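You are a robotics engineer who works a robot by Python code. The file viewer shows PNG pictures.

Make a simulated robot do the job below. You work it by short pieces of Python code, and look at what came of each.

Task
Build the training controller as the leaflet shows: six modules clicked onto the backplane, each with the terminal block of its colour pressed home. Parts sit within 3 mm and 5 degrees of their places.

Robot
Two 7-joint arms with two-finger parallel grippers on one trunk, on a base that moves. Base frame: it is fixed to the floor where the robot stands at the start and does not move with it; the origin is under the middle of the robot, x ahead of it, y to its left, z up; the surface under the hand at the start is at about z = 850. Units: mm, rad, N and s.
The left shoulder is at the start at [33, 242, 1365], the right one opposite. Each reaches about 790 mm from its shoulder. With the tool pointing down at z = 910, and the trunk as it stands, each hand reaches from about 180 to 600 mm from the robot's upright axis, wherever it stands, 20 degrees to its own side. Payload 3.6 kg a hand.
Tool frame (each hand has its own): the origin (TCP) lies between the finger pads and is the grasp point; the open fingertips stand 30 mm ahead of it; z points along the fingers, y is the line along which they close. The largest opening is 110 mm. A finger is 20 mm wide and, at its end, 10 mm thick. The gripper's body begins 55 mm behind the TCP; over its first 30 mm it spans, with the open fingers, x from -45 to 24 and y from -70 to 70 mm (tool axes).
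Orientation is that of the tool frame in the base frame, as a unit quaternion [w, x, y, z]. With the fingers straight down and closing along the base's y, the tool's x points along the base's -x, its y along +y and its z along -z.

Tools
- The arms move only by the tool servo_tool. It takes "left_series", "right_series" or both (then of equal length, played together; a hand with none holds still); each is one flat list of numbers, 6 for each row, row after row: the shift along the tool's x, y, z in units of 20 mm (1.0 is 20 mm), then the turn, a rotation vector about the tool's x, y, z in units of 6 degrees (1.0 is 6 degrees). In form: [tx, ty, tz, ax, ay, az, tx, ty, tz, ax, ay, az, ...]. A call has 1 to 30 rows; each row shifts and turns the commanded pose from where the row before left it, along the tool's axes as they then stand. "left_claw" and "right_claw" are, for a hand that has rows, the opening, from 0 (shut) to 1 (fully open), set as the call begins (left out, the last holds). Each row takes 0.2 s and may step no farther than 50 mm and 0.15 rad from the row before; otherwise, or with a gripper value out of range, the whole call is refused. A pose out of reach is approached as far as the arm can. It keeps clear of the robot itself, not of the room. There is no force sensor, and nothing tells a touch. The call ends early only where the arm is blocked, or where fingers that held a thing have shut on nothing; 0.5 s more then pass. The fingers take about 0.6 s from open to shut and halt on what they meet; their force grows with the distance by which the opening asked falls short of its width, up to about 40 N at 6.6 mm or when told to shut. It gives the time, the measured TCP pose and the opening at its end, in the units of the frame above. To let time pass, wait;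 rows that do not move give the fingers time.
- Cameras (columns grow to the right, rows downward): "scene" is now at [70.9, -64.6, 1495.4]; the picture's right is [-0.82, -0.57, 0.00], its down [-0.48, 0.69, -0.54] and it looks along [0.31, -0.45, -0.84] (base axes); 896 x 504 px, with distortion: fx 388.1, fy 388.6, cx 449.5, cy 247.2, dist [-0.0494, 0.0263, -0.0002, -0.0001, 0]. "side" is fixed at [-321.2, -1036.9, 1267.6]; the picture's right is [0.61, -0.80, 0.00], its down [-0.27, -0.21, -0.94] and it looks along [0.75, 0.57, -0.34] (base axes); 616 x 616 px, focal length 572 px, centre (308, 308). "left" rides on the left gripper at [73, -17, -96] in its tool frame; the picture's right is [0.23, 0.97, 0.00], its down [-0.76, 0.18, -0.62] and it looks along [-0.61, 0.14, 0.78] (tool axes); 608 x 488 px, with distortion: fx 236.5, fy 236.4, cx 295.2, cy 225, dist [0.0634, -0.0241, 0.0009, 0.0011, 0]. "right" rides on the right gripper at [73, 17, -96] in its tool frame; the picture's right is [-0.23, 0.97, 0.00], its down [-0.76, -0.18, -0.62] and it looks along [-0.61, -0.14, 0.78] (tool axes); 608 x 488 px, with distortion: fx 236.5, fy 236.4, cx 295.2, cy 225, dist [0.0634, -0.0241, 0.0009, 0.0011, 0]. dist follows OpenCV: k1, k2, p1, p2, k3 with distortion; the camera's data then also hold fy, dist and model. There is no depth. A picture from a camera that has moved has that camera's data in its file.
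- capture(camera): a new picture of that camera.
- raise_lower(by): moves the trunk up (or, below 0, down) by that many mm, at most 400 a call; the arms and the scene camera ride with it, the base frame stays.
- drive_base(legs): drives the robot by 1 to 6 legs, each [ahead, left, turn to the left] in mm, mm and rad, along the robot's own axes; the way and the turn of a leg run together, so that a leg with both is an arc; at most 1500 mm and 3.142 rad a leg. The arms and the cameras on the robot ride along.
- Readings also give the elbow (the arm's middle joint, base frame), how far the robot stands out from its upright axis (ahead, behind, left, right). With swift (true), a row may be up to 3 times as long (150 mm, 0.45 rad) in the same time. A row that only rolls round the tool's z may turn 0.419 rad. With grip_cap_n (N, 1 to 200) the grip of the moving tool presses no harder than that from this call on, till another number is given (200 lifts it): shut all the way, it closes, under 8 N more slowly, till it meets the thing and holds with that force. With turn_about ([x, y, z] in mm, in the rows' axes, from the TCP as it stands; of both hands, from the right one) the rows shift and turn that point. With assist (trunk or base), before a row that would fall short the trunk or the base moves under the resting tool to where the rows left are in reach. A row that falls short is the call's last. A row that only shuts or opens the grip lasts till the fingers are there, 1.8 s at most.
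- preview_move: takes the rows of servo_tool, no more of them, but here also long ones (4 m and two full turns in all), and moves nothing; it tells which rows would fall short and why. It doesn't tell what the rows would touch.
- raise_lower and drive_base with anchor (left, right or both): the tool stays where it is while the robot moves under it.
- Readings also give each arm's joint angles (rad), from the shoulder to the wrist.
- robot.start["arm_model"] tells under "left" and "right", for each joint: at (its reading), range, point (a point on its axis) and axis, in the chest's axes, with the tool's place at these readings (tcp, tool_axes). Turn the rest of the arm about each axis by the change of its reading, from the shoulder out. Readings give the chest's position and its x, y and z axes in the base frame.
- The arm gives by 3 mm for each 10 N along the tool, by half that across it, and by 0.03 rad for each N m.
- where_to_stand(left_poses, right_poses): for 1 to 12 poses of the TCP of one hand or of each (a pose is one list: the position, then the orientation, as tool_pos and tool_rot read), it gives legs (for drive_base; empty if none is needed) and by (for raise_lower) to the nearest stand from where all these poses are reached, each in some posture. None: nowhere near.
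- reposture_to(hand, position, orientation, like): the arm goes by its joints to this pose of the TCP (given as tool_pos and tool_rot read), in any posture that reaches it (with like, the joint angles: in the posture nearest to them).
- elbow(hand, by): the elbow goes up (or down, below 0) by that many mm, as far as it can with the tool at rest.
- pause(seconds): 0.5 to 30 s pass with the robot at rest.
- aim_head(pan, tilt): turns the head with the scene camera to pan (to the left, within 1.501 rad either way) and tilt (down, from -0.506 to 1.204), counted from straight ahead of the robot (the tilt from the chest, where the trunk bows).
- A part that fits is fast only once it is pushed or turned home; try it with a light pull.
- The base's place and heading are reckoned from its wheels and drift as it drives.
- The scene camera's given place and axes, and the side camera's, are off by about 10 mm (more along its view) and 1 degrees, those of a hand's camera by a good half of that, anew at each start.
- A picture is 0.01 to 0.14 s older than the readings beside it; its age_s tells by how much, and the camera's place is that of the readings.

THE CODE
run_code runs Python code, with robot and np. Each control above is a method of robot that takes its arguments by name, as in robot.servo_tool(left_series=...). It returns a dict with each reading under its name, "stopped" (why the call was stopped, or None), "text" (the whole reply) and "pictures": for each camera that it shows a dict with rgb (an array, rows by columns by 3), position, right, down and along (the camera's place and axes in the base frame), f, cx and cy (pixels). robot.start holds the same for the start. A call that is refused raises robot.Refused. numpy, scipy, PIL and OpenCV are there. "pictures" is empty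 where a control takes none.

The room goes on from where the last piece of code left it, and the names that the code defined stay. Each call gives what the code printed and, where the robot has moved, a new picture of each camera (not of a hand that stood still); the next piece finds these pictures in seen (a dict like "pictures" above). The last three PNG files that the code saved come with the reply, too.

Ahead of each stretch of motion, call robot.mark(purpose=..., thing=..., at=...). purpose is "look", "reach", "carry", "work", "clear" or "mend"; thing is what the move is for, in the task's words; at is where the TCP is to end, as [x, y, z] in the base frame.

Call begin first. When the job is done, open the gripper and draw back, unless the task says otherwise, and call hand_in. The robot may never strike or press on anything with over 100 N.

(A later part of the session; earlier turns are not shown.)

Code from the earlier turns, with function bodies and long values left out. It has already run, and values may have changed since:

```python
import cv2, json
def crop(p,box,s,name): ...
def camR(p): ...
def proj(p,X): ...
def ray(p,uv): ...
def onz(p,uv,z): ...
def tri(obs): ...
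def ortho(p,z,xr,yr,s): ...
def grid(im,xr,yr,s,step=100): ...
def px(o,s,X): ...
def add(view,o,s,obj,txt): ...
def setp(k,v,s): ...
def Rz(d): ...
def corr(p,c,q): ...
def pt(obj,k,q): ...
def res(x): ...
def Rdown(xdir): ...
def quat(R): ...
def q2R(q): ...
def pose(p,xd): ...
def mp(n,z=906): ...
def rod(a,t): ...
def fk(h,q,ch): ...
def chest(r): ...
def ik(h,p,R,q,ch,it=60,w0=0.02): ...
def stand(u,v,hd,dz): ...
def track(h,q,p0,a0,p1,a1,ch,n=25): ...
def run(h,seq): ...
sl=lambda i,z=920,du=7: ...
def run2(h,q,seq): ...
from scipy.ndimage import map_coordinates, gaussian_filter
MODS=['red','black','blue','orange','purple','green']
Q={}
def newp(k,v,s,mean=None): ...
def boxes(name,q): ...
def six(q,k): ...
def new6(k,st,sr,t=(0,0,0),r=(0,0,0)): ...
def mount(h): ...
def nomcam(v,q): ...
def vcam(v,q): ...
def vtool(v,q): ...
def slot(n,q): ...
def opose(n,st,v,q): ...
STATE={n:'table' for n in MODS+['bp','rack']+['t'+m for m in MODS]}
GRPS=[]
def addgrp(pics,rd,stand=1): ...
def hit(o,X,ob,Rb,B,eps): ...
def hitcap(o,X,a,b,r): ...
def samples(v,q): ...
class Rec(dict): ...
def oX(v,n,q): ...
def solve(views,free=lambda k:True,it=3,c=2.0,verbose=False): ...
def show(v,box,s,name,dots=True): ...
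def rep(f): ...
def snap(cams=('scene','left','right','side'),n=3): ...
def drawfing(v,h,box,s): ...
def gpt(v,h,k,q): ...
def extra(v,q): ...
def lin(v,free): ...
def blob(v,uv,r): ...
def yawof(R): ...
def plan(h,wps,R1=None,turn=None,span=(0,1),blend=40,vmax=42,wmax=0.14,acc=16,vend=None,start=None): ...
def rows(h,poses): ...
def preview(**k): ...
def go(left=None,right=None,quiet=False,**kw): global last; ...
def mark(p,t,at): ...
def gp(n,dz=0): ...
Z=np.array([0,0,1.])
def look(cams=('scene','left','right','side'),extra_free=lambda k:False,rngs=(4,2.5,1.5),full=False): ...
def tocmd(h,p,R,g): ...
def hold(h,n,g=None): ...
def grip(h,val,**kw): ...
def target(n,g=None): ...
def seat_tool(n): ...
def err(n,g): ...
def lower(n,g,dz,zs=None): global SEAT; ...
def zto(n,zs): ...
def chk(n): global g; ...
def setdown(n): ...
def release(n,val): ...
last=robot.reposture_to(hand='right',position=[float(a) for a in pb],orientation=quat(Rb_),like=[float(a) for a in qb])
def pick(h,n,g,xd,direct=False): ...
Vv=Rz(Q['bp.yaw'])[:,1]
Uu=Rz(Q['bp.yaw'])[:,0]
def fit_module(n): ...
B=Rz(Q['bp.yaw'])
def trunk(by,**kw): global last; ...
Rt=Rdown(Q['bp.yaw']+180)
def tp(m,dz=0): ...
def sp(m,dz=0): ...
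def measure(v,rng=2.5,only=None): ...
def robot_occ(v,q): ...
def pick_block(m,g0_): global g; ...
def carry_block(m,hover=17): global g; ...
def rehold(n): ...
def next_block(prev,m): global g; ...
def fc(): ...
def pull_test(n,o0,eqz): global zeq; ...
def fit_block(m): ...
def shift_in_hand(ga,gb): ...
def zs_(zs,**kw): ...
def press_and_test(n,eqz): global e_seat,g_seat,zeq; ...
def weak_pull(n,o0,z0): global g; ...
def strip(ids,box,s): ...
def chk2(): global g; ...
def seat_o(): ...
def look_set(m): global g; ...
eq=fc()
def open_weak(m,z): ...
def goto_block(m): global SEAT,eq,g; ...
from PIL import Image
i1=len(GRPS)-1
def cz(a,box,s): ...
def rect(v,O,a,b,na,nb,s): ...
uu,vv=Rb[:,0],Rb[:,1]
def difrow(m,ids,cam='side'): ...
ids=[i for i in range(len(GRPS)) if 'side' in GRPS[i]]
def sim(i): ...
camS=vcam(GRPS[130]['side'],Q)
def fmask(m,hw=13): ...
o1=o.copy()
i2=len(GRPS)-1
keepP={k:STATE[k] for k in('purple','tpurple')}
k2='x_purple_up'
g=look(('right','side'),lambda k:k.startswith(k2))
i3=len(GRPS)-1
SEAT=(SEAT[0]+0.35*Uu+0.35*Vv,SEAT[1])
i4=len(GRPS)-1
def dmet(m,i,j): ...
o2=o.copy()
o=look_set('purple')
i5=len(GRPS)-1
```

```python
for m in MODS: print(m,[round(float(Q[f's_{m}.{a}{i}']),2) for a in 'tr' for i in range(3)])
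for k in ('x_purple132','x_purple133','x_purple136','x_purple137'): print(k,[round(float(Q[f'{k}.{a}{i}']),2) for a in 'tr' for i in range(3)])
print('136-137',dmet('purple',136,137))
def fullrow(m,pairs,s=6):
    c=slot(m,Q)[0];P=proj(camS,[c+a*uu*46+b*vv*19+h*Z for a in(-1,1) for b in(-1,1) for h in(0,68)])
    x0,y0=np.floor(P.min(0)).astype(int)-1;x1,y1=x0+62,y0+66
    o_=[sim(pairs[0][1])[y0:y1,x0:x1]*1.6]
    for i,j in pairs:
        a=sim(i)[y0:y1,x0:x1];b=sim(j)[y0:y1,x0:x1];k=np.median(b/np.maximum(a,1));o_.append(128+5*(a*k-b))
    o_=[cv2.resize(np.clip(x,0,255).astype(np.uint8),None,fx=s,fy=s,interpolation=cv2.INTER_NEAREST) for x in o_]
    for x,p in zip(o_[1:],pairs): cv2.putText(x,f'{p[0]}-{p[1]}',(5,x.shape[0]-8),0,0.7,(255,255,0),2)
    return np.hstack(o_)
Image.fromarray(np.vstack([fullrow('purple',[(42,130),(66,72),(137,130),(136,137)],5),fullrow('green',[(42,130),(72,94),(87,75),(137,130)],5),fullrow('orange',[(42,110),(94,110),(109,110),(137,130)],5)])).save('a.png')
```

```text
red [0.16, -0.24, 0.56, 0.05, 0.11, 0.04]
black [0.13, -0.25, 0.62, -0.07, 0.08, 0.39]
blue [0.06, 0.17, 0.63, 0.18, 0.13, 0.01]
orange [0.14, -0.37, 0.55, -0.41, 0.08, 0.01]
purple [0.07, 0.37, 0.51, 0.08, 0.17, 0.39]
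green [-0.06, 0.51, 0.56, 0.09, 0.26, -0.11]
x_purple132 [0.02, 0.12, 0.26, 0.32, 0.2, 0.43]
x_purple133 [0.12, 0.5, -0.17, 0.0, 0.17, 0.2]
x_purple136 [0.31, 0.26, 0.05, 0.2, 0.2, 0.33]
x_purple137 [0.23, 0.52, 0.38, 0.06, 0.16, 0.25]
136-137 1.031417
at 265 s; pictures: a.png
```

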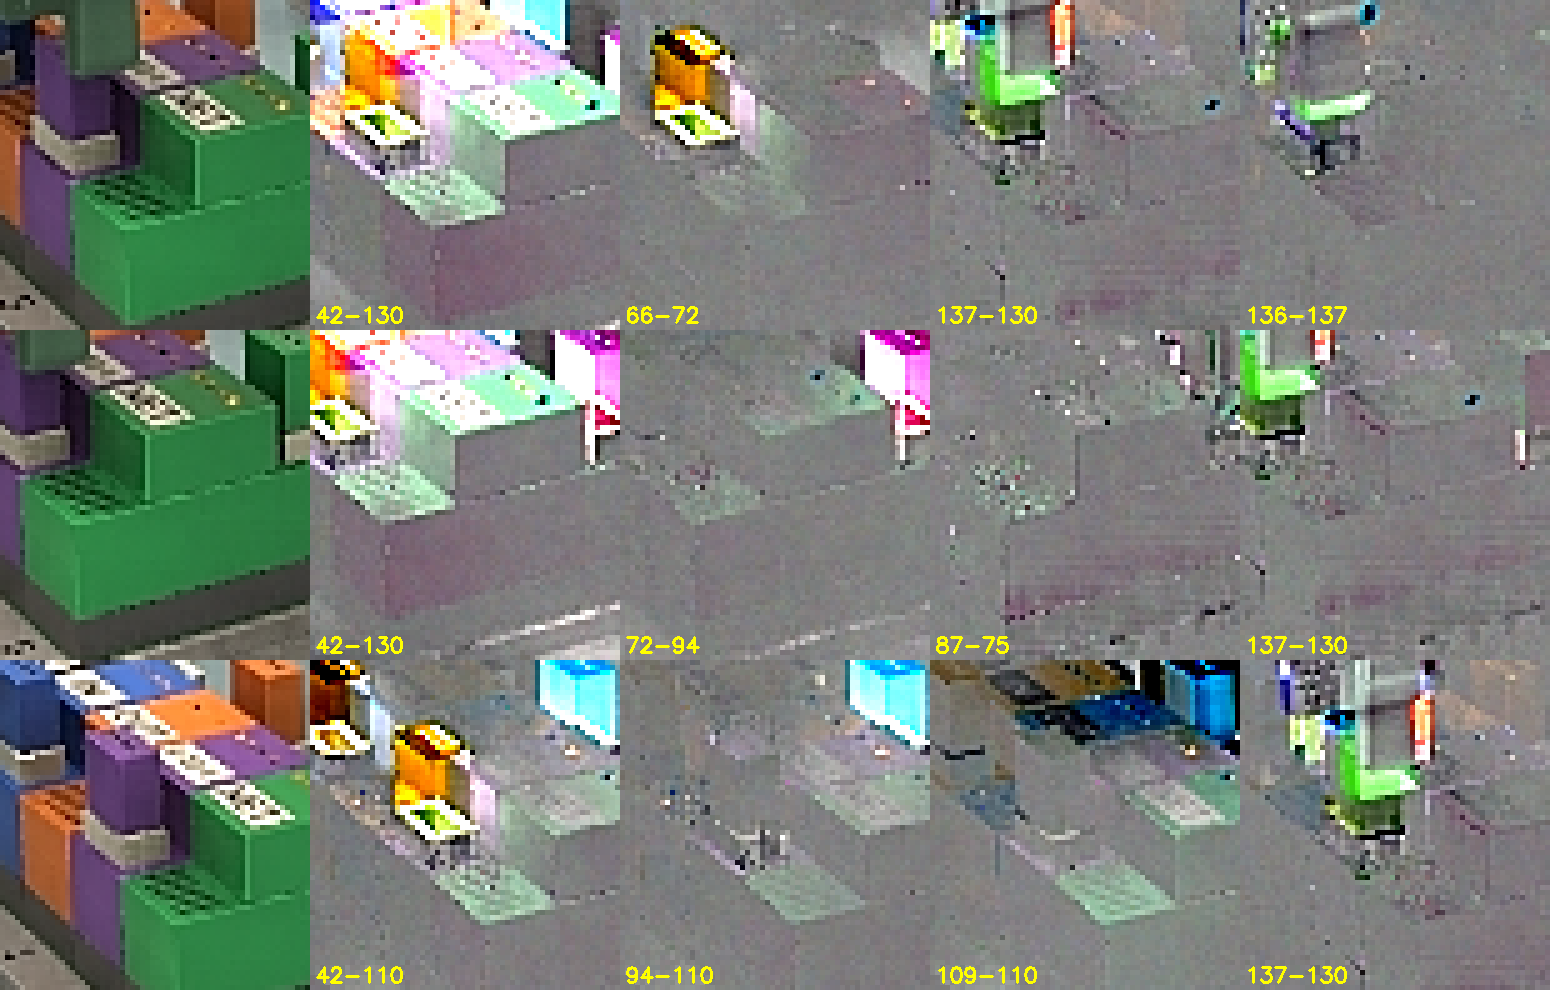

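```python
def pmask(P):
    M=np.zeros((616,616),np.uint8);cv2.fillPoly(M,[np.round(proj(camS,P)).astype(np.int32)],1);return M>0
def lab_mask(m):
    c=slot(m,Q)[0]+Q['Ht']*Z-abs(Q['la'])*uu
    return pmask([c+a*uu*7+b*vv*13 for a,b in((-1,-1),(-1,1),(1,1),(1,-1))])
def edge_mask(m):
    c=slot(m,Q)[0]-44.7*uu+14*Z
    return pmask([c+a*Z*4+b*vv*12 for a,b in((-1,-1),(-1,1),(1,1),(1,-1))])
def lk(M,i,j,both=True):
    a=gaussian_filter(sim(i),(0.7,0.7,0));b=gaussian_filter(sim(j),(0.7,0.7,0))
    gy,gx=np.gradient(b,axis=(0,1));cols=[gy[M].ravel()]+([gx[M].ravel()] if both else [])
    for c in range(3):
        e=np.zeros(3);e[c]=1;cols.append((b[M]*e).ravel())
    cols.append(np.ones(M.sum()*3))
    A=np.stack(cols,1);y=a[M].ravel();x=np.linalg.lstsq(A,y,rcond=None)[0];r=(y-A@x).std();k=x[-4:-1].mean()
    return x[0]/k/0.6,(-x[1]/k/0.635 if both else 0),r   # up mm, right mm, residual
REF=42
print('      '+' | '.join(f'{m:^18s}' for m in MODS))
for i in ids:
    st=GRPS[i]['side']['state']
    if not any(isinstance(st[m],tuple) for m in MODS): continue
    s=[]
    for m in MODS:
        u_,r_,e=lk(lab_mask(m),i,REF);z_,_,e2=lk(edge_mask(m),i,REF,False)
        s.append((f'{u_:5.2f} {r_:5.2f}' if e<2.5 and isinstance(st[m],tuple) else ' '*11)+(f' e{z_:5.2f}' if e2<1.2 and isinstance(st[m],tuple) else ' '*7))
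    if i>=42: print(f'{i:3d}',' | '.join(s).replace(' 0.',' .').replace('-0.','-.').replace('      ','   '))
```

```text
red         |       black        |        blue        |       orange       |       purple       |       green       
 42 -.00  .00 e .00 |  .00 -.00 e-.00 | -.00  .00 e .00 | -.00 -.00 e-.00 | -.00 -.00 e-.00 |  .00  .00 e-.00
 44       e .24 |       e .02 |       e .02 |       e .03 | -.07  .03 e .02 | -.00 -.05 e .02
 45       e .20 | -.11  .14 e-.01 | -.05 -.02 e .07 |       e .03 |       e .03 | -.01 -.08 e .06
 46       e .21 | -.08  .08 e .01 | -.07 -.00 e .07 |       e .03 |       e .04 | -.01 -.09 e .07
 47       e .17 | -.10  .07 e .00 | -.07 -.02 e .07 |       e .03 |       e .07 |       e .03
 48       e .09 | -.09  .10 e-.02 | -.06 -.02 e .15 |       e .03 |       e .16 |       e .06
 49       e .09 | -.08  .10 e-.04 | -.06 -.01 e .13 |       e .02 |       e .07 |       e .05
 50       e .21 | -.10  .14 e .09 | -.04 -.02 e .09 |       e .02 |       e .08 | -.01 -.08 e .01
 51       e .06 | -.08  .06 e-.02 | -.06 -.04 e-.01 |       e .01 |       e .09 |       e .03
 52       e .09 | -.07  .05 e .01 | -.07 -.02 e .08 |       e .04 |       e .05 |       e .01
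 53       e .18 | -.09  .06 e .02 | -.07 -.01 e .10 |       e .01 |       e .05 | -.02 -.08 e .06
 54       e .18 | -.08  .07 e-.01 | -.07 -.01 e .08 |       e .03 |       e .08 | -.01 -.09 e .05
 55       e .08 | -.00  .03 e .06 |  .00  .00 e .04 | -.01  .00 e .03 |  .02 -.01 e-.04 |  .00 -.01 e .04
 57       e .15 |       e .06 |       e .06 | -.14 -.03 e .01 | -.16  .10 e .08 |       e .06
 58       e .23 |       e .07 |       e .02 | -.16 -.03 e .02 |       e .07 |       e .02
 59       e .11 |       e .16 |       e-.38 | -.14 -.02 e .04 | -.15  .06 e .06 |       e .03
 60       e .14 |       e .11 |       e-.08 | -.14 -.04 e .02 | -.12  .04 e .01 |       e .03
 61       e .18 |       e .06 |       e .05 | -.14 -.05 e .06 | -.14  .03 e-.02 |       e-.01
 62       e .14 |       e .01 |       e .03 | -.16 -.03 e .01 |       e .04 |       e .03
 63       e .16 |       e .20 |       e-.57 | -.15 -.03 e-.01 | -.11  .04 e .02 |       e .01
 64       e .14 |       e .12 |       e-.29 | -.15 -.02 e .03 | -.13  .05 e .04 |       e .08
 65       e .12 |       e .06 |       e .13 | -.14 -.03 e .00 | -.14  .06 e .02 |       e .03
 66       e .09 |       e .06 |       e .05 |  .01 -.01 e .01 |  .01 -.00 e .04 |  .00 -.01 e .08
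 68       e .09 |       e .01 |       e .04 |       e .00 |       e-.00 |  .01  .03 e .02
 69       e .10 |       e .06 |       e .11 |       e-.01 |       e .02 |  .01  .05 e .06
 70       e .08 |       e .12 |       e .03 |       e .00 |       e .13 |       e-.02
 71       e .09 |       e-.01 |       e .07 |       e .00 |       e-.03 |       e .02
 72       e .13 |       e .08 |       e .04 |       e-.03 |       e .13 |  .00  .00 e .05
 74       e .09 |       e .03 |       e .02 |       e-.01 |       e .10 | -.07 -.00 e .02
 75       e .11 |       e-.01 |       e .05 |       e .01 |       e-.03 | -.06 -.04 e-.03
 76       e .08 |       e .13 |       e .02 |       e .00 |       e .02 | -.04 -.02 e .13
 77       e .11 |       e .07 |       e .04 |       e .02 |       e .03 | -.05 -.04 e .04
 78       e .14 |       e-.00 |       e .13 |       e-.01 |       e .01 |       e-.18
 79       e .10 |       e .10 |       e .11 |       e-.00 |       e .26 |          
 80       e .09 |       e .10 |       e .00 |       e .01 |       e .01 |       e .28
 81       e .03 |       e .08 |       e .06 |       e .02 |       e .04 |       e .22
 82       e .11 |       e .05 |       e .07 |       e .01 |       e-.04 |       e .21
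 83       e .11 |       e .01 |       e .07 |       e-.01 |       e-.03 |       e .11
 84       e .07 |       e .18 |       e .08 |       e .01 |       e-.08 |       e .20
 85       e .10 |       e .03 |       e .07 |       e .01 |       e-.03 |       e .21
 86       e .07 |       e .08 |       e .01 |       e .01 |       e-.02 |       e .25
 87       e .14 |       e-.01 |       e .02 |       e-.00 |       e .02 |       e .23
 88       e .14 |       e .08 |       e .10 |       e .02 |       e-.01 |  .02 -.07 e .20
 89       e .20 |       e .04 |       e .01 |       e-.00 |       e .08 |          
 90       e .16 |       e .02 |       e .08 |       e-.00 |       e-.01 |          
 91       e .15 |       e .04 |       e .03 |       e .01 |       e .02 | -.01 -.01 e .05
 92       e .05 |       e-.00 |       e .06 |       e .01 |       e .03 | -.02 -.03 e .08
 93       e .08 |       e .02 |       e .06 |       e-.00 |       e .04 | -.05 -.06 e .01
 94       e .04 |       e .07 |       e .08 |       e .01 |       e .07 |  .03 -.02 e-.00
 96       e .12 |       e .07 |       e .06 |       e .02 |       e .03 |  .04  .00 e .02
 97       e .09 |       e .09 |       e-.06 |       e-.00 |       e-.00 |  .04  .00 e .01
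 98       e .12 |       e .08 |       e-.01 |       e-.03 |       e-.01 |  .04  .00 e .01
 99       e .10 |       e .08 |       e .07 |       e-.02 |       e .08 |  .04  .01 e-.00
100       e .08 |       e .12 |       e .07 |           |       e .05 |  .03  .01 e-.00
101       e .08 |       e .14 |       e .30 |           |       e .15 |  .04  .00 e-.03
102       e .14 |       e .11 |           |           |       e .13 |  .03  .02 e .03
103       e .06 |       e .07 |       e .03 |       e .02 |       e .07 |  .03  .01 e .01
104       e .07 |       e .10 |       e .17 |           |       e .11 |  .04  .00 e-.00
105       e .08 |       e .10 |       e .46 |           |       e .08 |  .02  .02 e-.00
106       e .10 |       e .10 |           |           |       e .18 |  .04  .01 e .01
107       e .08 |       e .07 |       e-.00 |       e-.00 |       e .09 |  .04  .00 e .01
108       e .07 |       e .14 |       e .02 |       e .01 |       e .11 |  .05  .01 e .03
109       e .05 |       e .10 |       e .06 |       e-.02 |       e .03 |  .04  .01 e-.01
110       e .12 |       e .01 |       e-.00 |       e-.02 |       e .12 |  .03 -.02 e .06
112       e .14 |       e .09 |       e .05 |       e-.02 |       e .13 |  .02  .02 e .01
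113       e .18 |       e .07 |       e .08 |       e-.00 |       e .09 |  .02  .02 e .01
114       e .13 |       e .08 |       e .03 |       e-.02 |       e .12 |  .02  .03 e .00
115       e .06 |       e .04 |       e .21 |       e-.03 |       e .10 |  .02  .02 e-.04
116       e .17 |       e .04 |       e-.01 |       e .06 |       e .04 |  .01 -.02 e .04
117       e .24 |       e .04 |       e .04 |       e-.01 |       e .07 |       e .05
118       e .19 |       e .08 |       e .17 |       e-.02 |       e .11 |       e .03
119       e .21 |       e .06 |       e .08 |       e-.01 |       e .17 | -.01 -.05 e .04
120       e .18 |       e .11 |       e .10 |       e-.00 |       e .08 | -.01 -.05 e .00
121       e .21 |       e .08 |       e .06 |       e-.01 |       e .10 |       e .03
122       e .18 |       e .07 |       e .02 |       e-.02 |       e .07 | -.01 -.06 e .06
123       e .11 |       e .04 |       e .02 |       e-.03 |       e .03 |       e-.02
124       e .10 |       e .07 |       e .03 |       e-.01 |       e .10 |       e-.04
125       e .14 |       e-.03 |       e-.06 |       e-.03 |       e .12 |       e-.05
126       e .14 |       e .05 |       e-.03 |       e-.01 |       e .04 |       e .00
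127       e .06 |       e .09 |       e-.14 |       e-.01 |       e .08 |       e .01
128       e .11 |       e .14 |       e-.31 |       e-.02 |       e .03 |       e-.06
129       e .12 |       e .05 |       e .17 |       e .00 |       e .09 |       e .03
130       e .15 |       e .08 |       e .09 |       e-.04 |       e .03 | -.04  .01 e .01
131       e .15 |       e .17 |  2.08  .01 e .05 |       e-.03 |       e .03 | -.03  .08 e-.02
132       e .06 |       e-.00 |       e .07 |       e-.06 |           | -.03  .10 e-.01
133       e .10 |       e .04 |       e .12 |       e-.02 |           | -.04  .09 e .02
at 265 s; pictures: none, as the robot has not moved
```

```python
mark('mend','purple terminal block',o2+12*Z)
zs_([4.5,4.5,7,10,12.5,12.5],right_claw=0,grip_cap_n=200)
g=look(('right','side'));o=vtool(g['right'],Q)[0];d=(o-o2)@B;print('tool rel seat',d,'width',last['right_grip_width'])
i6=len(GRPS)-1
assert np.hypot(*d[:2])<1.3
SEAT=(SEAT[0]-0.5*d[0]*Uu-0.5*d[1]*Vv,SEAT[1])
mark('work','purple terminal block',o2)
zs_([10,7.5,5,2,-1,-4,-6.5,-8,-8,-8,-5,-3,-3])
o=look_set('purple');print('tool rel seat',(o-o2)@B,'width',last['right_grip_width'])
i7=len(GRPS)-1
for i in (i6,i7): print(i,[round(float(dmet(m,i,130)),1) for m in MODS],round(float(dmet('purple',i,137)),1))
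Image.fromarray(strip([i4,i6,i7],(225,300,305,390),5.5)).save('a.png')
Image.fromarray(np.hstack([show(GRPS[i]['right'],(240,130,350,270),5,None,False) for i in (i4,i6,i7)])).save('b.png')
```

```text
right 6 rows t 266.2 pos [230.0, -499.0, 974.0] meas-cmd [-0.26 -0.91  0.32] [-0.23 -0.01 -0.13] grip 22.7 q [ 0.8   0.72 -1.3   2.4   1.72 -2.23  2.6 ] chest 1302.9
v138right n201 med0.15 | v138side n115 med0.11
right fit [ 230.44 -496.91  973.43] fit-cmd [ 0.19  1.18 -0.25] [-0.09 -0.16 -0.01]
tool rel seat [ 0.39 -0.45 13.29] width 22.7
right 13 rows t 268.9 pos [231.1, -497.2, 960.2] meas-cmd [0.94 0.61 2.02] [-0.23 -0.01 -0.13] grip 22.7 q [ 0.74  0.72 -1.28  2.37  1.66 -2.22  2.55] chest 1303.4
v139right n211 med0.13 | v139side n117 med0.12
right fit [ 230.37 -496.18  959.85] fit-cmd [0.21 1.63 1.67] [-0.18 -0.11 -0.  ]
   x_purple139 [0.08 0.33 0.17]
   x_tpurple139 [ 0.43 -0.07  1.64]
tool rel seat [ 0.05  0.2  -0.29] width 22.7
138 [0.6, 0.7, 0.6, 0.8, 2.3, 1.1] 0.8
139 [0.6, 0.7, 0.6, 0.8, 2.2, 1.1] 2.2
at 269 s; pictures: scene, right, side, a.png, b.png
```

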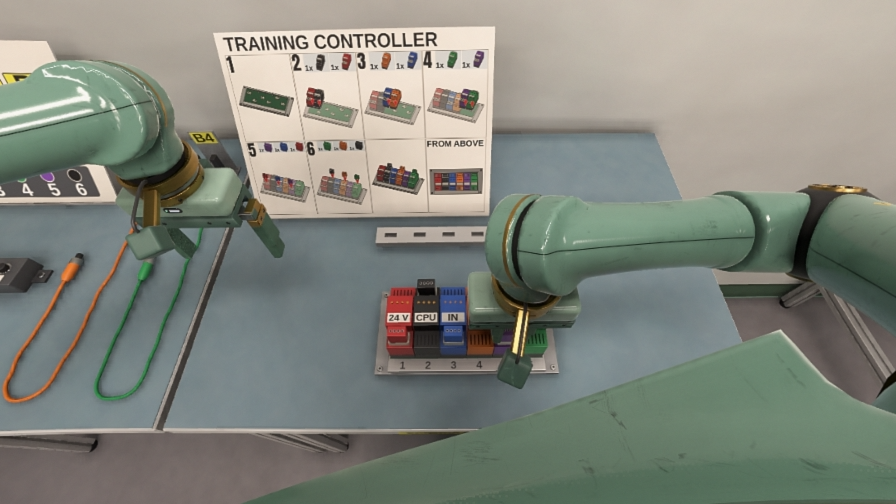

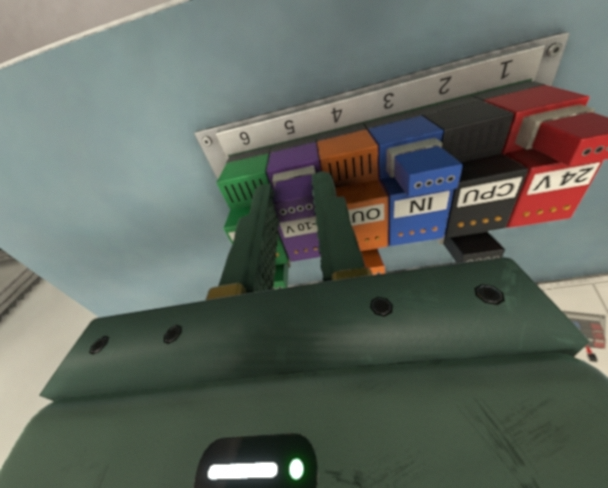

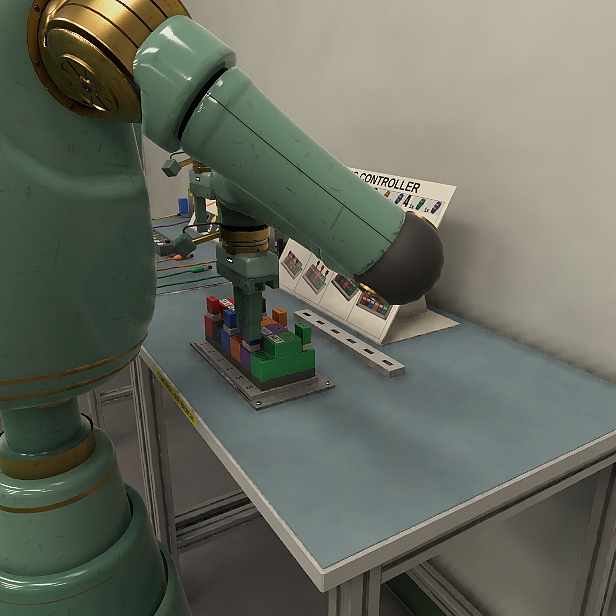

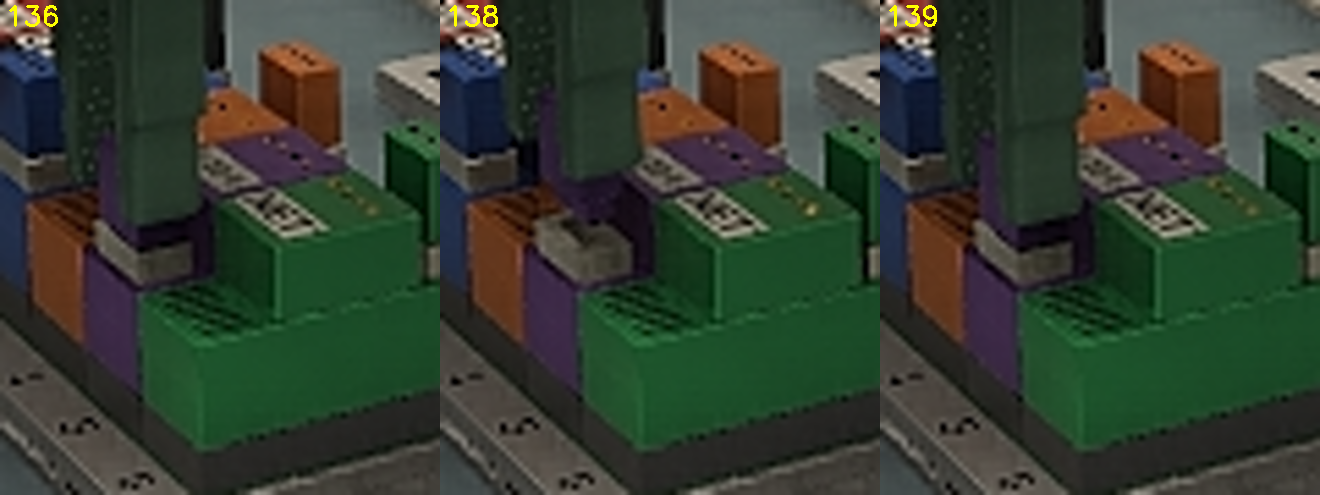

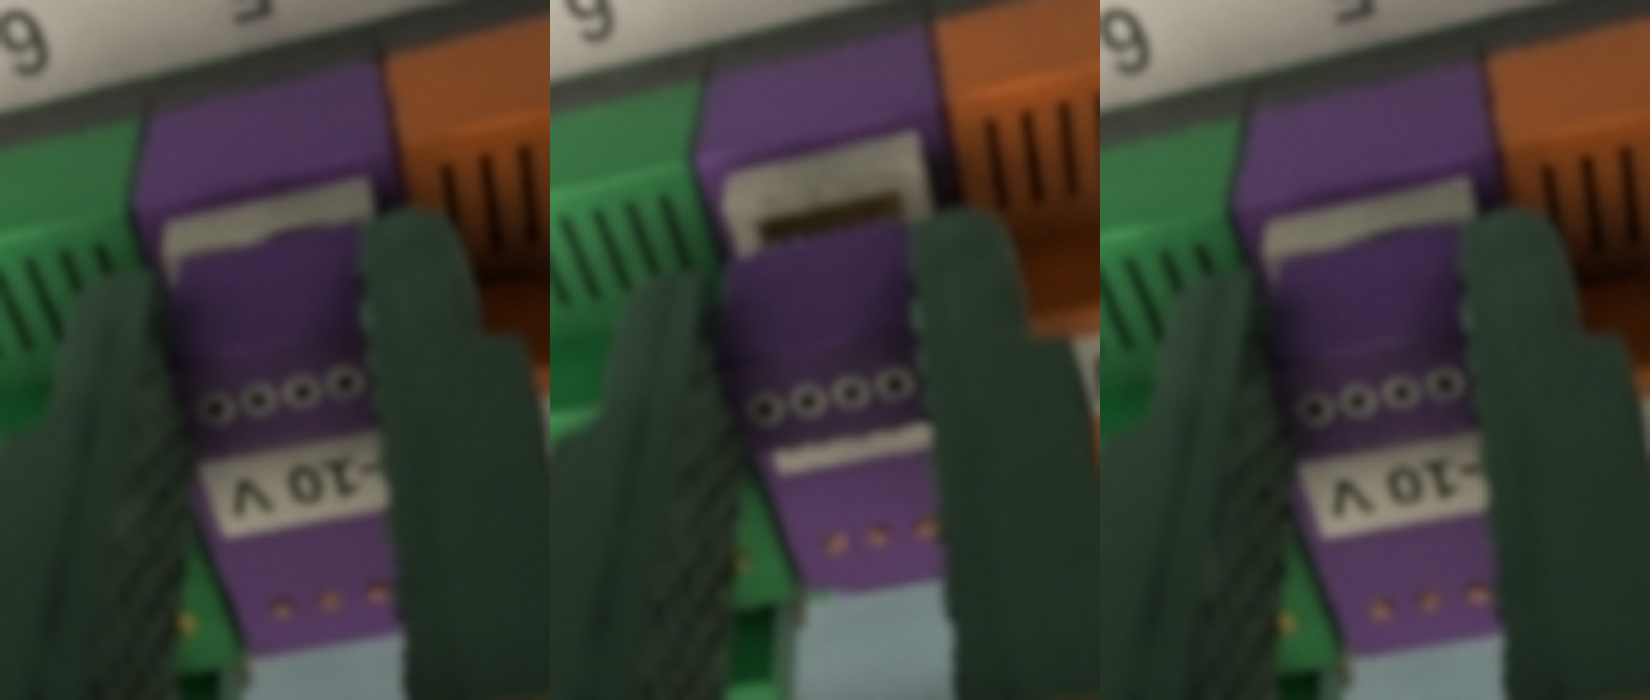

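```python
mark('work','purple terminal block',o2+4*Z)
o3=o.copy()
zs_([-2]*4+[-1,0,1,2,3,4,4.5,4.5,4.5],grip_cap_n=1)
o=look_set('purple');print('tool moved',(o-o3)@B,'width',last['right_grip_width'])
i8=len(GRPS)-1
print(i8,[round(float(dmet(m,i8,138)),1) for m in MODS])
Image.fromarray(strip([i7,i8],(225,300,305,390),5.5)).save('a.png')
Image.fromarray(np.hstack([show(GRPS[i]['right'],(240,130,350,270),5,None,False) for i in (i7,i8)])).save('b.png')
```

```text
right 13 rows t 271.6 pos [231.1, -495.5, 963.6] meas-cmd [ 0.94  2.31 -2.08] [-0.21  0.11 -0.13] grip 23.9 q [ 0.76  0.72 -1.29  2.38  1.67 -2.23  2.57] chest 1303.5
v140right n226 med0.13 | v140side n117 med0.13
right fit [ 230.27 -496.1   963.36] fit-cmd [ 0.12  1.71 -2.32] [-0.19 -0.03 -0.08]
   x_purple140 [0.15 0.39 0.15]
   x_tpurple140 [ 0.36  0.81 -4.73]
tool moved [-0.12  0.04  3.51] width 23.9
140 [0.7, 0.7, 0.7, 0.9, 0.8, 0.8]
at 272 s; pictures: scene, right, side, a.png, b.png
```

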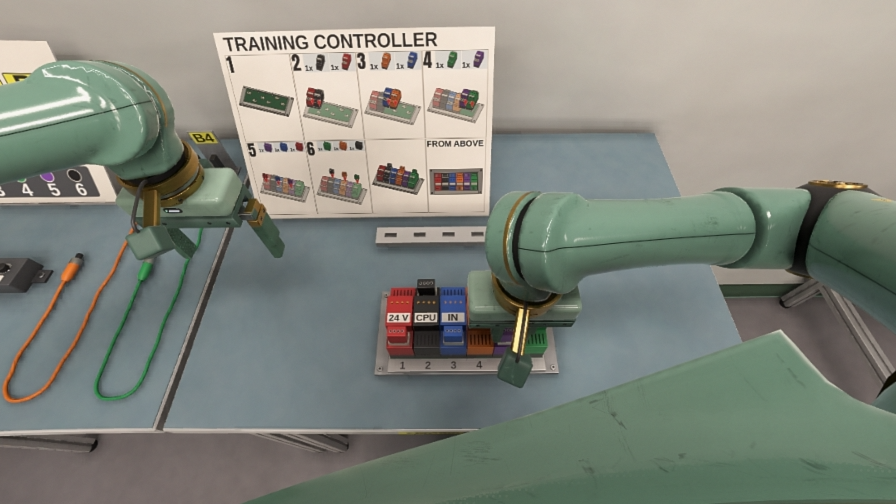

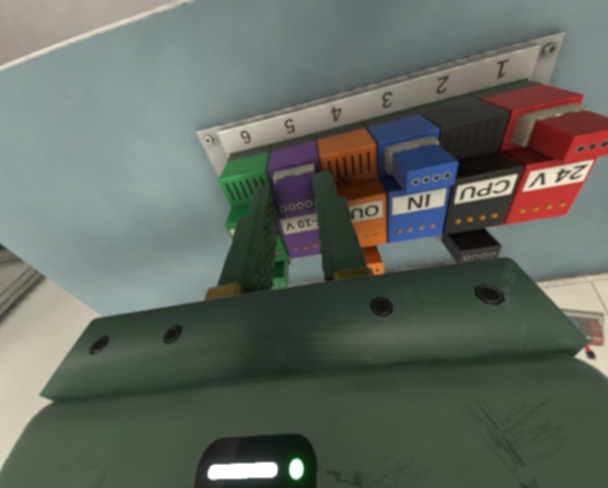

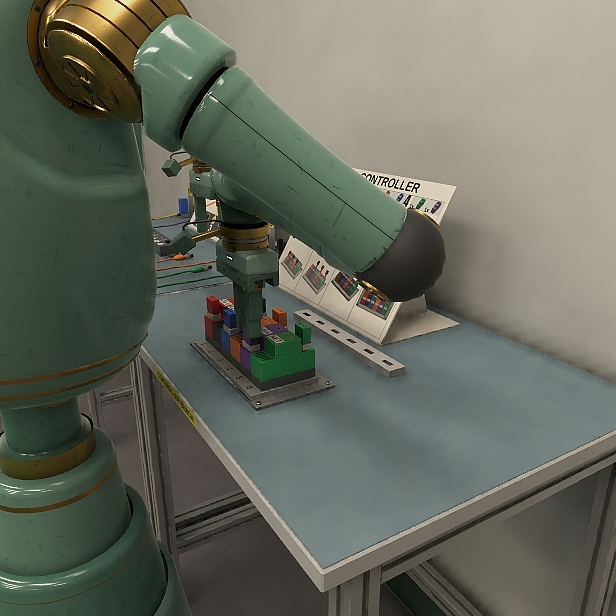

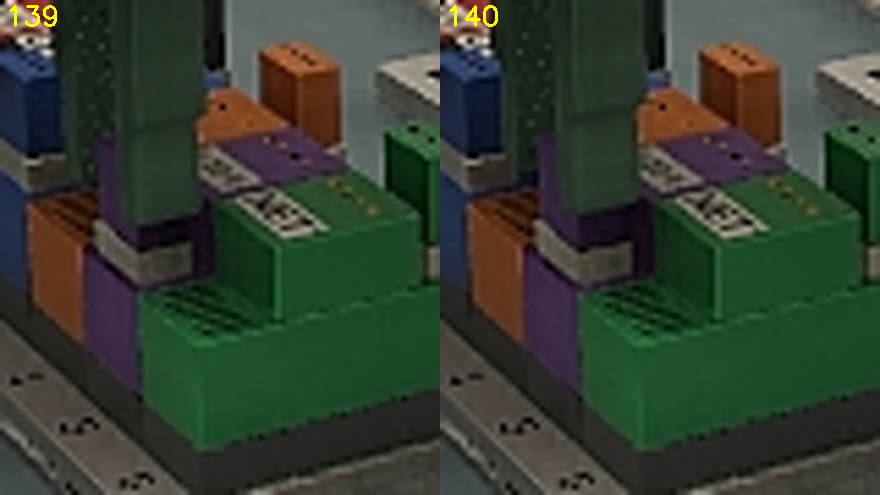

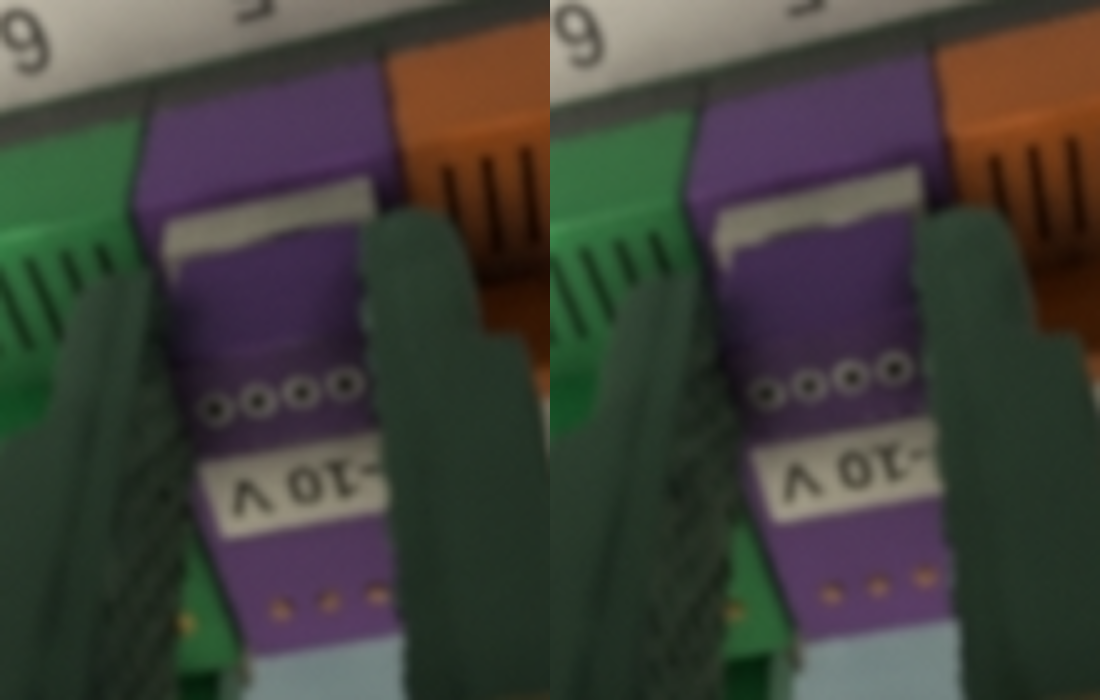

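```python
def goto_block(m,cap):
    global g,SEAT,eq
    off=np.array([0.8,0.6,-0.6])
    pl=plan('right',[SEAT[0]+38*Z,sp(m,42)-off,sp(m,21)-off],Rt,span=(0.2,0.8),blend=16,vmax=28,acc=14)
    t=robot.preview_move(right_series=rows('right',pl))['text'];assert 'every row' in t,t
    mark('reach',m+' terminal block',sp(m));go(right=pl+pl[-1:])
    g=look();d=(vtool(g['right'],Q)[0]-sp(m))@B;print('over block',d);assert np.hypot(*d[:2])<3
    SEAT=tocmd('right',sp(m),Rt,g);zs_([16,8,2,0,0])
    g=look(('right','side'));d=(vtool(g['right'],Q)[0]-sp(m))@B;print('at block',d);eq=fc()
    mark('work',m+' terminal block',sp(m,5))
    if abs(d[1])>0.3: SEAT=(SEAT[0]-0.8*d[1]*Vv,SEAT[1])
    go(right=[SEAT],right_claw=0,grip_cap_n=cap)
    if last['right_grip_width']>25: grip('right',0,grip_cap_n=cap)
    o=look_set(m);print('gripped',(o-sp(m))@B,'width',last['right_grip_width']);return o
open_weak('purple',3)
o0=goto_block('green',2.5);i0=len(GRPS)-1
print(i0,[round(float(dmet(m,i0,138)),1) for m in MODS])
Image.fromarray(strip([i8,i0-1,i0],(240,300,325,392),5.5)).save('a.png')
Image.fromarray(np.hstack([show(GRPS[i]['right'],(230,100,360,270),4,None,False) for i in (i0-1,i0)])).save('b.png')
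```

```text
right 2 rows t 272.1 pos [232.7, -497.3, 963.7] meas-cmd [ 2.54  0.51 -0.48] [-0.21  0.11 -0.13] grip 39.7 q [ 0.76  0.72 -1.29  2.38  1.67 -2.23  2.56] chest 1303.5
right 9 rows t 274.1 pos [283.8, -555.6, 975.7] meas-cmd [ 0.06  1.31 -0.85] [ 0.   -0.   -0.34] grip 39.7 q [ 0.76  0.85 -1.1   2.27  1.74 -2.13  2.26] chest 1303.2
v141scene n107 med0.15 | v141left n57 med0.09 | v141right n193 med0.11 | v141side n126 med0.11
left fit [ 448.44 -197.67 1022.54] fit-cmd [ 0.55 -0.41 -0.33] [ 0.01  0.11 -0.1 ]
right fit [ 284.22 -555.6   975.54] fit-cmd [ 0.48  1.31 -1.01] [-0.03  0.01 -0.27]
over block [-0.56  0.54 20.59]
right 5 rows t 275.3 pos [284.3, -556.3, 955.9] meas-cmd [ 0.23  1.32 -0.05] [-0.03  0.01 -0.14] grip 39.7 q [ 0.7   0.84 -1.1   2.23  1.65 -2.08  2.19] chest 1303.2
v142right n214 med0.11 | v142side n123 med0.11
right fit [ 284.12 -556.28  955.23] fit-cmd [ 0.06  1.34 -0.72] [-0.07  0.02 -0.01]
at block [-0.4  -0.13  0.29]
right 1 rows t 277.2 pos [284.4, -556.2, 955.9] meas-cmd [ 0.33  1.42 -0.05] [-0.14  0.03 -0.14] grip 23.6 q [ 0.7   0.84 -1.1   2.23  1.65 -2.08  2.19] chest 1303.2
v143right n220 med0.10 | v143side n124 med0.12
right fit [ 284.29 -556.25  955.23] fit-cmd [ 0.22  1.37 -0.73] [-0.11  0.03 -0.01]
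   x_green143 [-0.19  0.15  0.67]
   x_tgreen143 [-0.43 -0.2   1.18]
gripped [-0.26 -0.04  0.28] width 23.6
143 [0.7, 0.8, 0.9, 0.8, 0.9, 1.0]
at 277 s; pictures: scene, right, side, a.png, b.png
```

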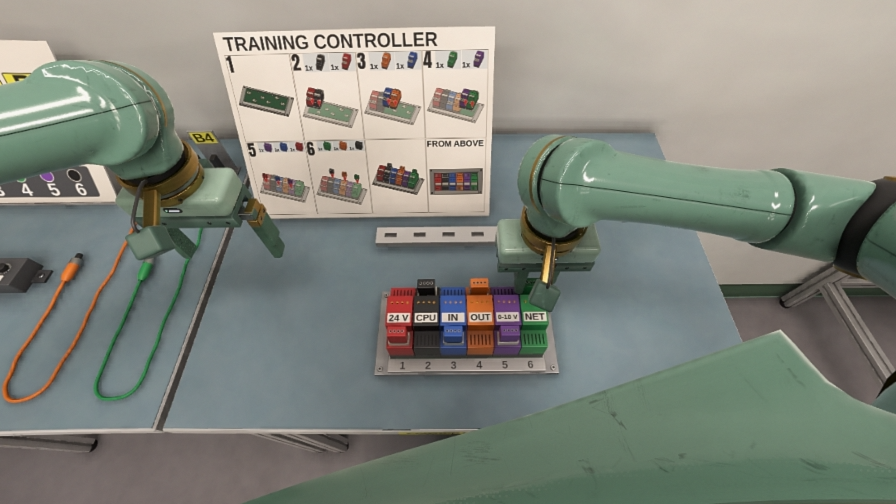

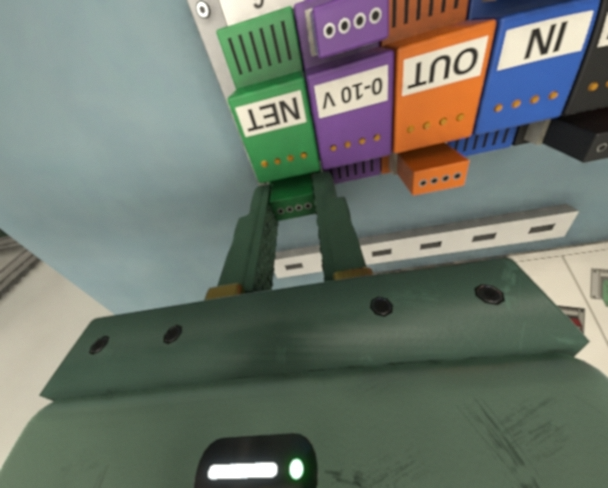

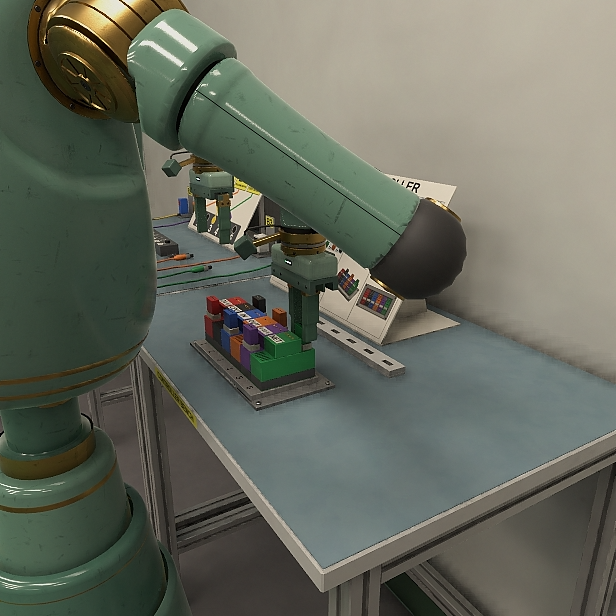

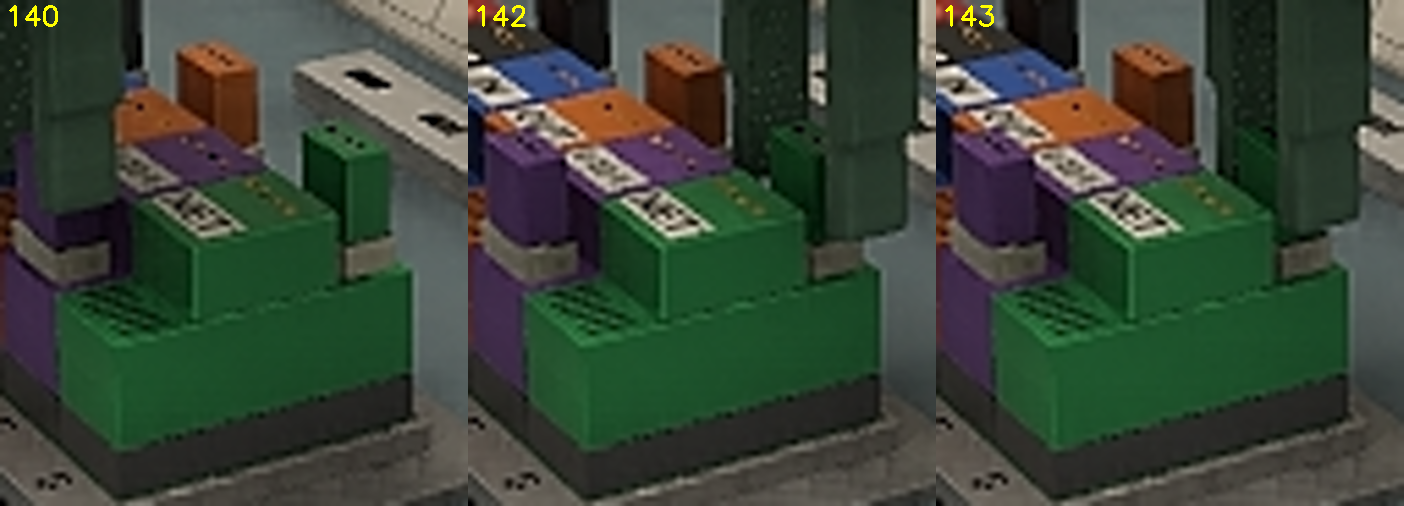

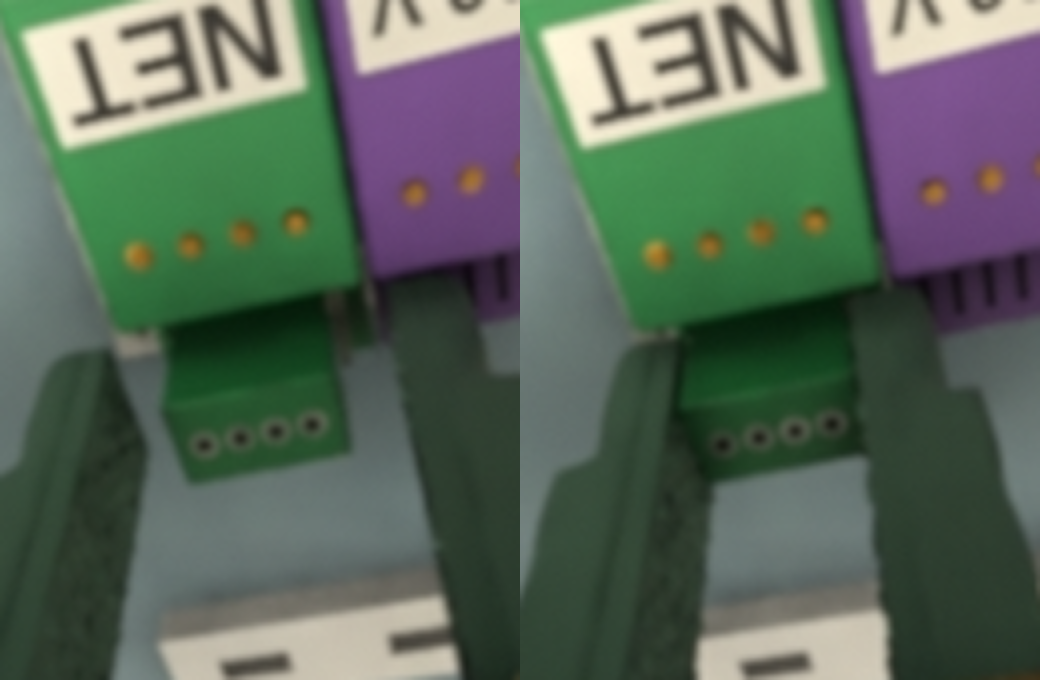

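```python
zs_([1,2,3,4,4,4])
o=look_set('green');print('tool moved',(o-o0)@B,'width',last['right_grip_width'])
i1=len(GRPS)-1
print(i1,[round(float(dmet(m,i1,i0)),1) for m in MODS])
Image.fromarray(strip([i0,i1],(240,300,325,392),6)).save('a.png')
Image.fromarray(np.hstack([show(GRPS[i]['right'],(230,100,360,270),4,None,False) for i in (i0,i1)])).save('b.png')
```

```text
right 6 rows t 278.5 pos [284.5, -556.2, 959.0] meas-cmd [ 0.43  1.42 -0.95] [-0.12  0.14 -0.14] grip 23.6 q [ 0.72  0.85 -1.1   2.23  1.67 -2.09  2.2 ] chest 1303.2
v144right n210 med0.10 | v144side n124 med0.12
right fit [ 284.23 -556.4   959.19] fit-cmd [ 0.17  1.22 -0.77] [-0.09  0.11 -0.04]
   x_green144 [-0.25  0.22  0.5 ]
   x_tgreen144 [ 0.06  0.09 -1.83]
tool moved [ 0.   -0.16  3.96] width 23.6
144 [0.7, 0.6, 0.7, 0.7, 0.7, 1.0]
at 279 s; pictures: scene, right, side, a.png, b.png
```

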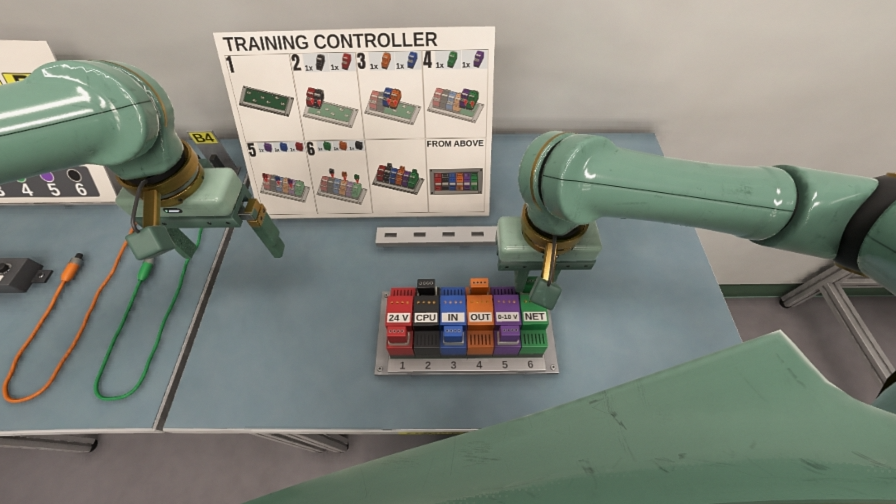

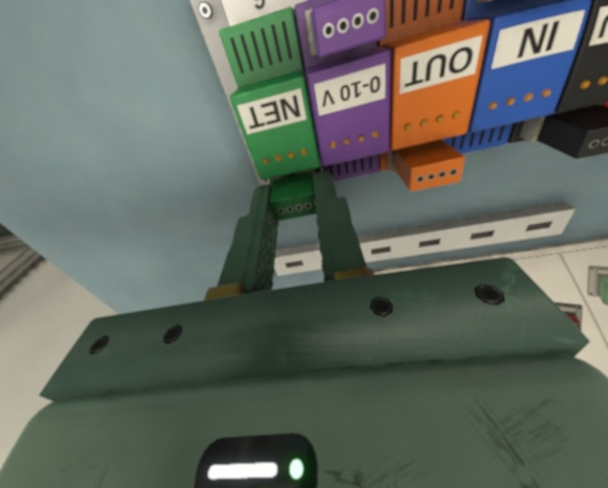

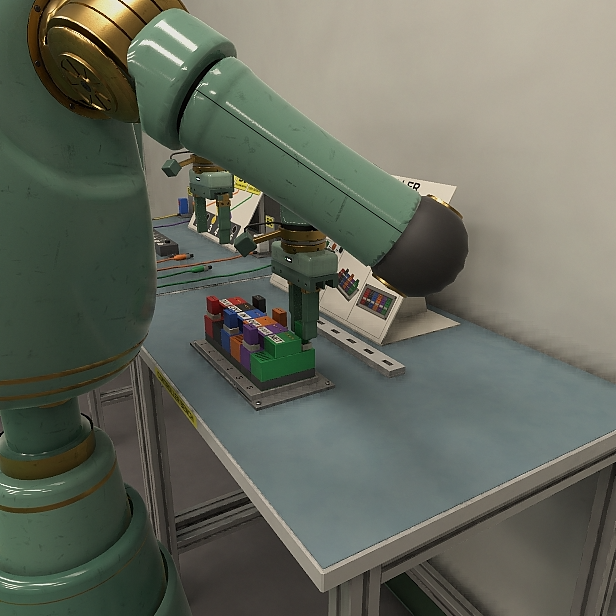

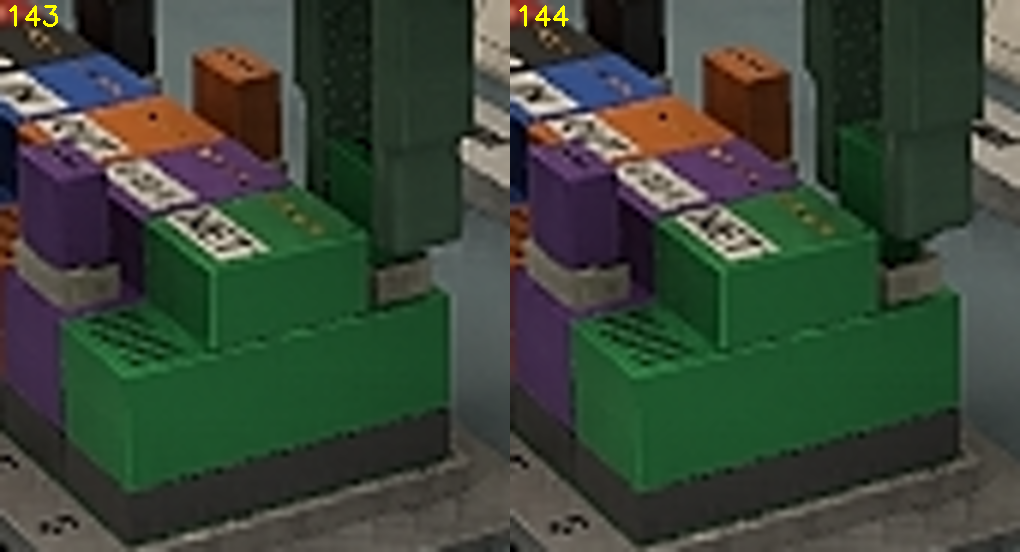

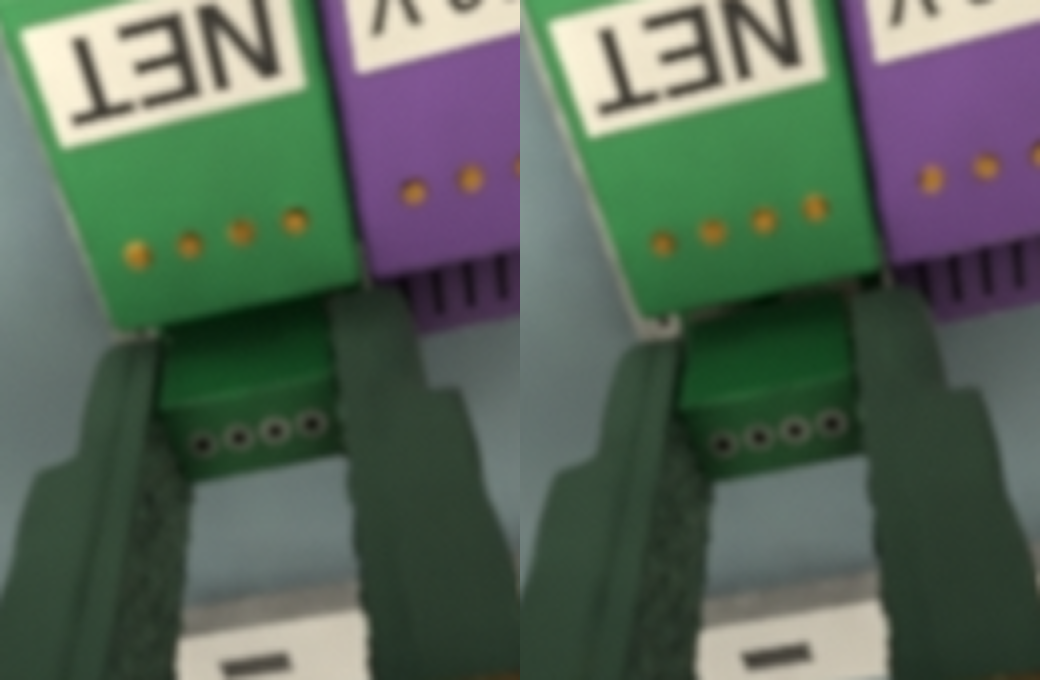

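```python
mark('mend','green terminal block',o0+12*Z)
zs_([4,4,7,10,12.5,12.5],right_claw=0,grip_cap_n=200)
g=look(('right','side'));o=vtool(g['right'],Q)[0];d=(o-o0)@B;print('tool rel seat',d,'width',last['right_grip_width'])
i2=len(GRPS)-1
assert np.hypot(*d[:2])<1.3
SEAT=(SEAT[0]-0.5*d[0]*Uu-0.5*d[1]*Vv,SEAT[1])
mark('work','green terminal block',o0)
zs_([10,7.5,5,2,-1,-4,-6.5,-8,-8,-8,-5,-3,-3])
o=look_set('green');print('tool rel seat',(o-o0)@B,'width',last['right_grip_width'])
i3=len(GRPS)-1
for i in (i2,i3): print(i,[round(float(dmet(m,i,i0)),1) for m in MODS])
Image.fromarray(strip([i0,i2,i3],(240,300,325,392),5.5)).save('a.png')
Image.fromarray(np.hstack([show(GRPS[i]['right'],(230,100,360,270),4,None,False) for i in (i0,i2,i3)])).save('b.png')
```

```text
right 6 rows t 280.2 pos [284.4, -557.7, 967.1] meas-cmd [ 0.33 -0.08 -1.35] [-0.12  0.14 -0.14] grip 22.7 q [ 0.74  0.85 -1.11  2.25  1.71 -2.11  2.22] chest 1303.2
v145right n207 med0.12 | v145side n125 med0.11
right fit [ 284.3  -556.74  967.4 ] fit-cmd [ 0.23  0.88 -1.05] [-0.07  0.14 -0.03]
tool rel seat [ 0.19 -0.45 12.18] width 22.7
right 13 rows t 282.8 pos [284.7, -556.6, 954.8] meas-cmd [0.64 0.77 1.85] [-0.    0.12 -0.03] grip 22.7 q [ 0.71  0.85 -1.11  2.23  1.66 -2.08  2.19] chest 1303.1
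v146right n218 med0.11 | v146side n121 med0.12
right fit [ 284.24 -556.22  955.37] fit-cmd [0.18 1.15 2.42] [-0.12  0.1   0.06]
   x_green146 [-0.15  0.23  0.59]
   x_tgreen146 [-0.12 -0.19  0.74]
tool rel seat [-0.06  0.01  0.15] width 22.7
145 [0.6, 0.7, 0.7, 0.6, 0.7, 1.0]
146 [0.6, 0.6, 0.6, 0.9, 0.8, 1.5]
at 283 s; pictures: scene, right, side, a.png, b.png
```

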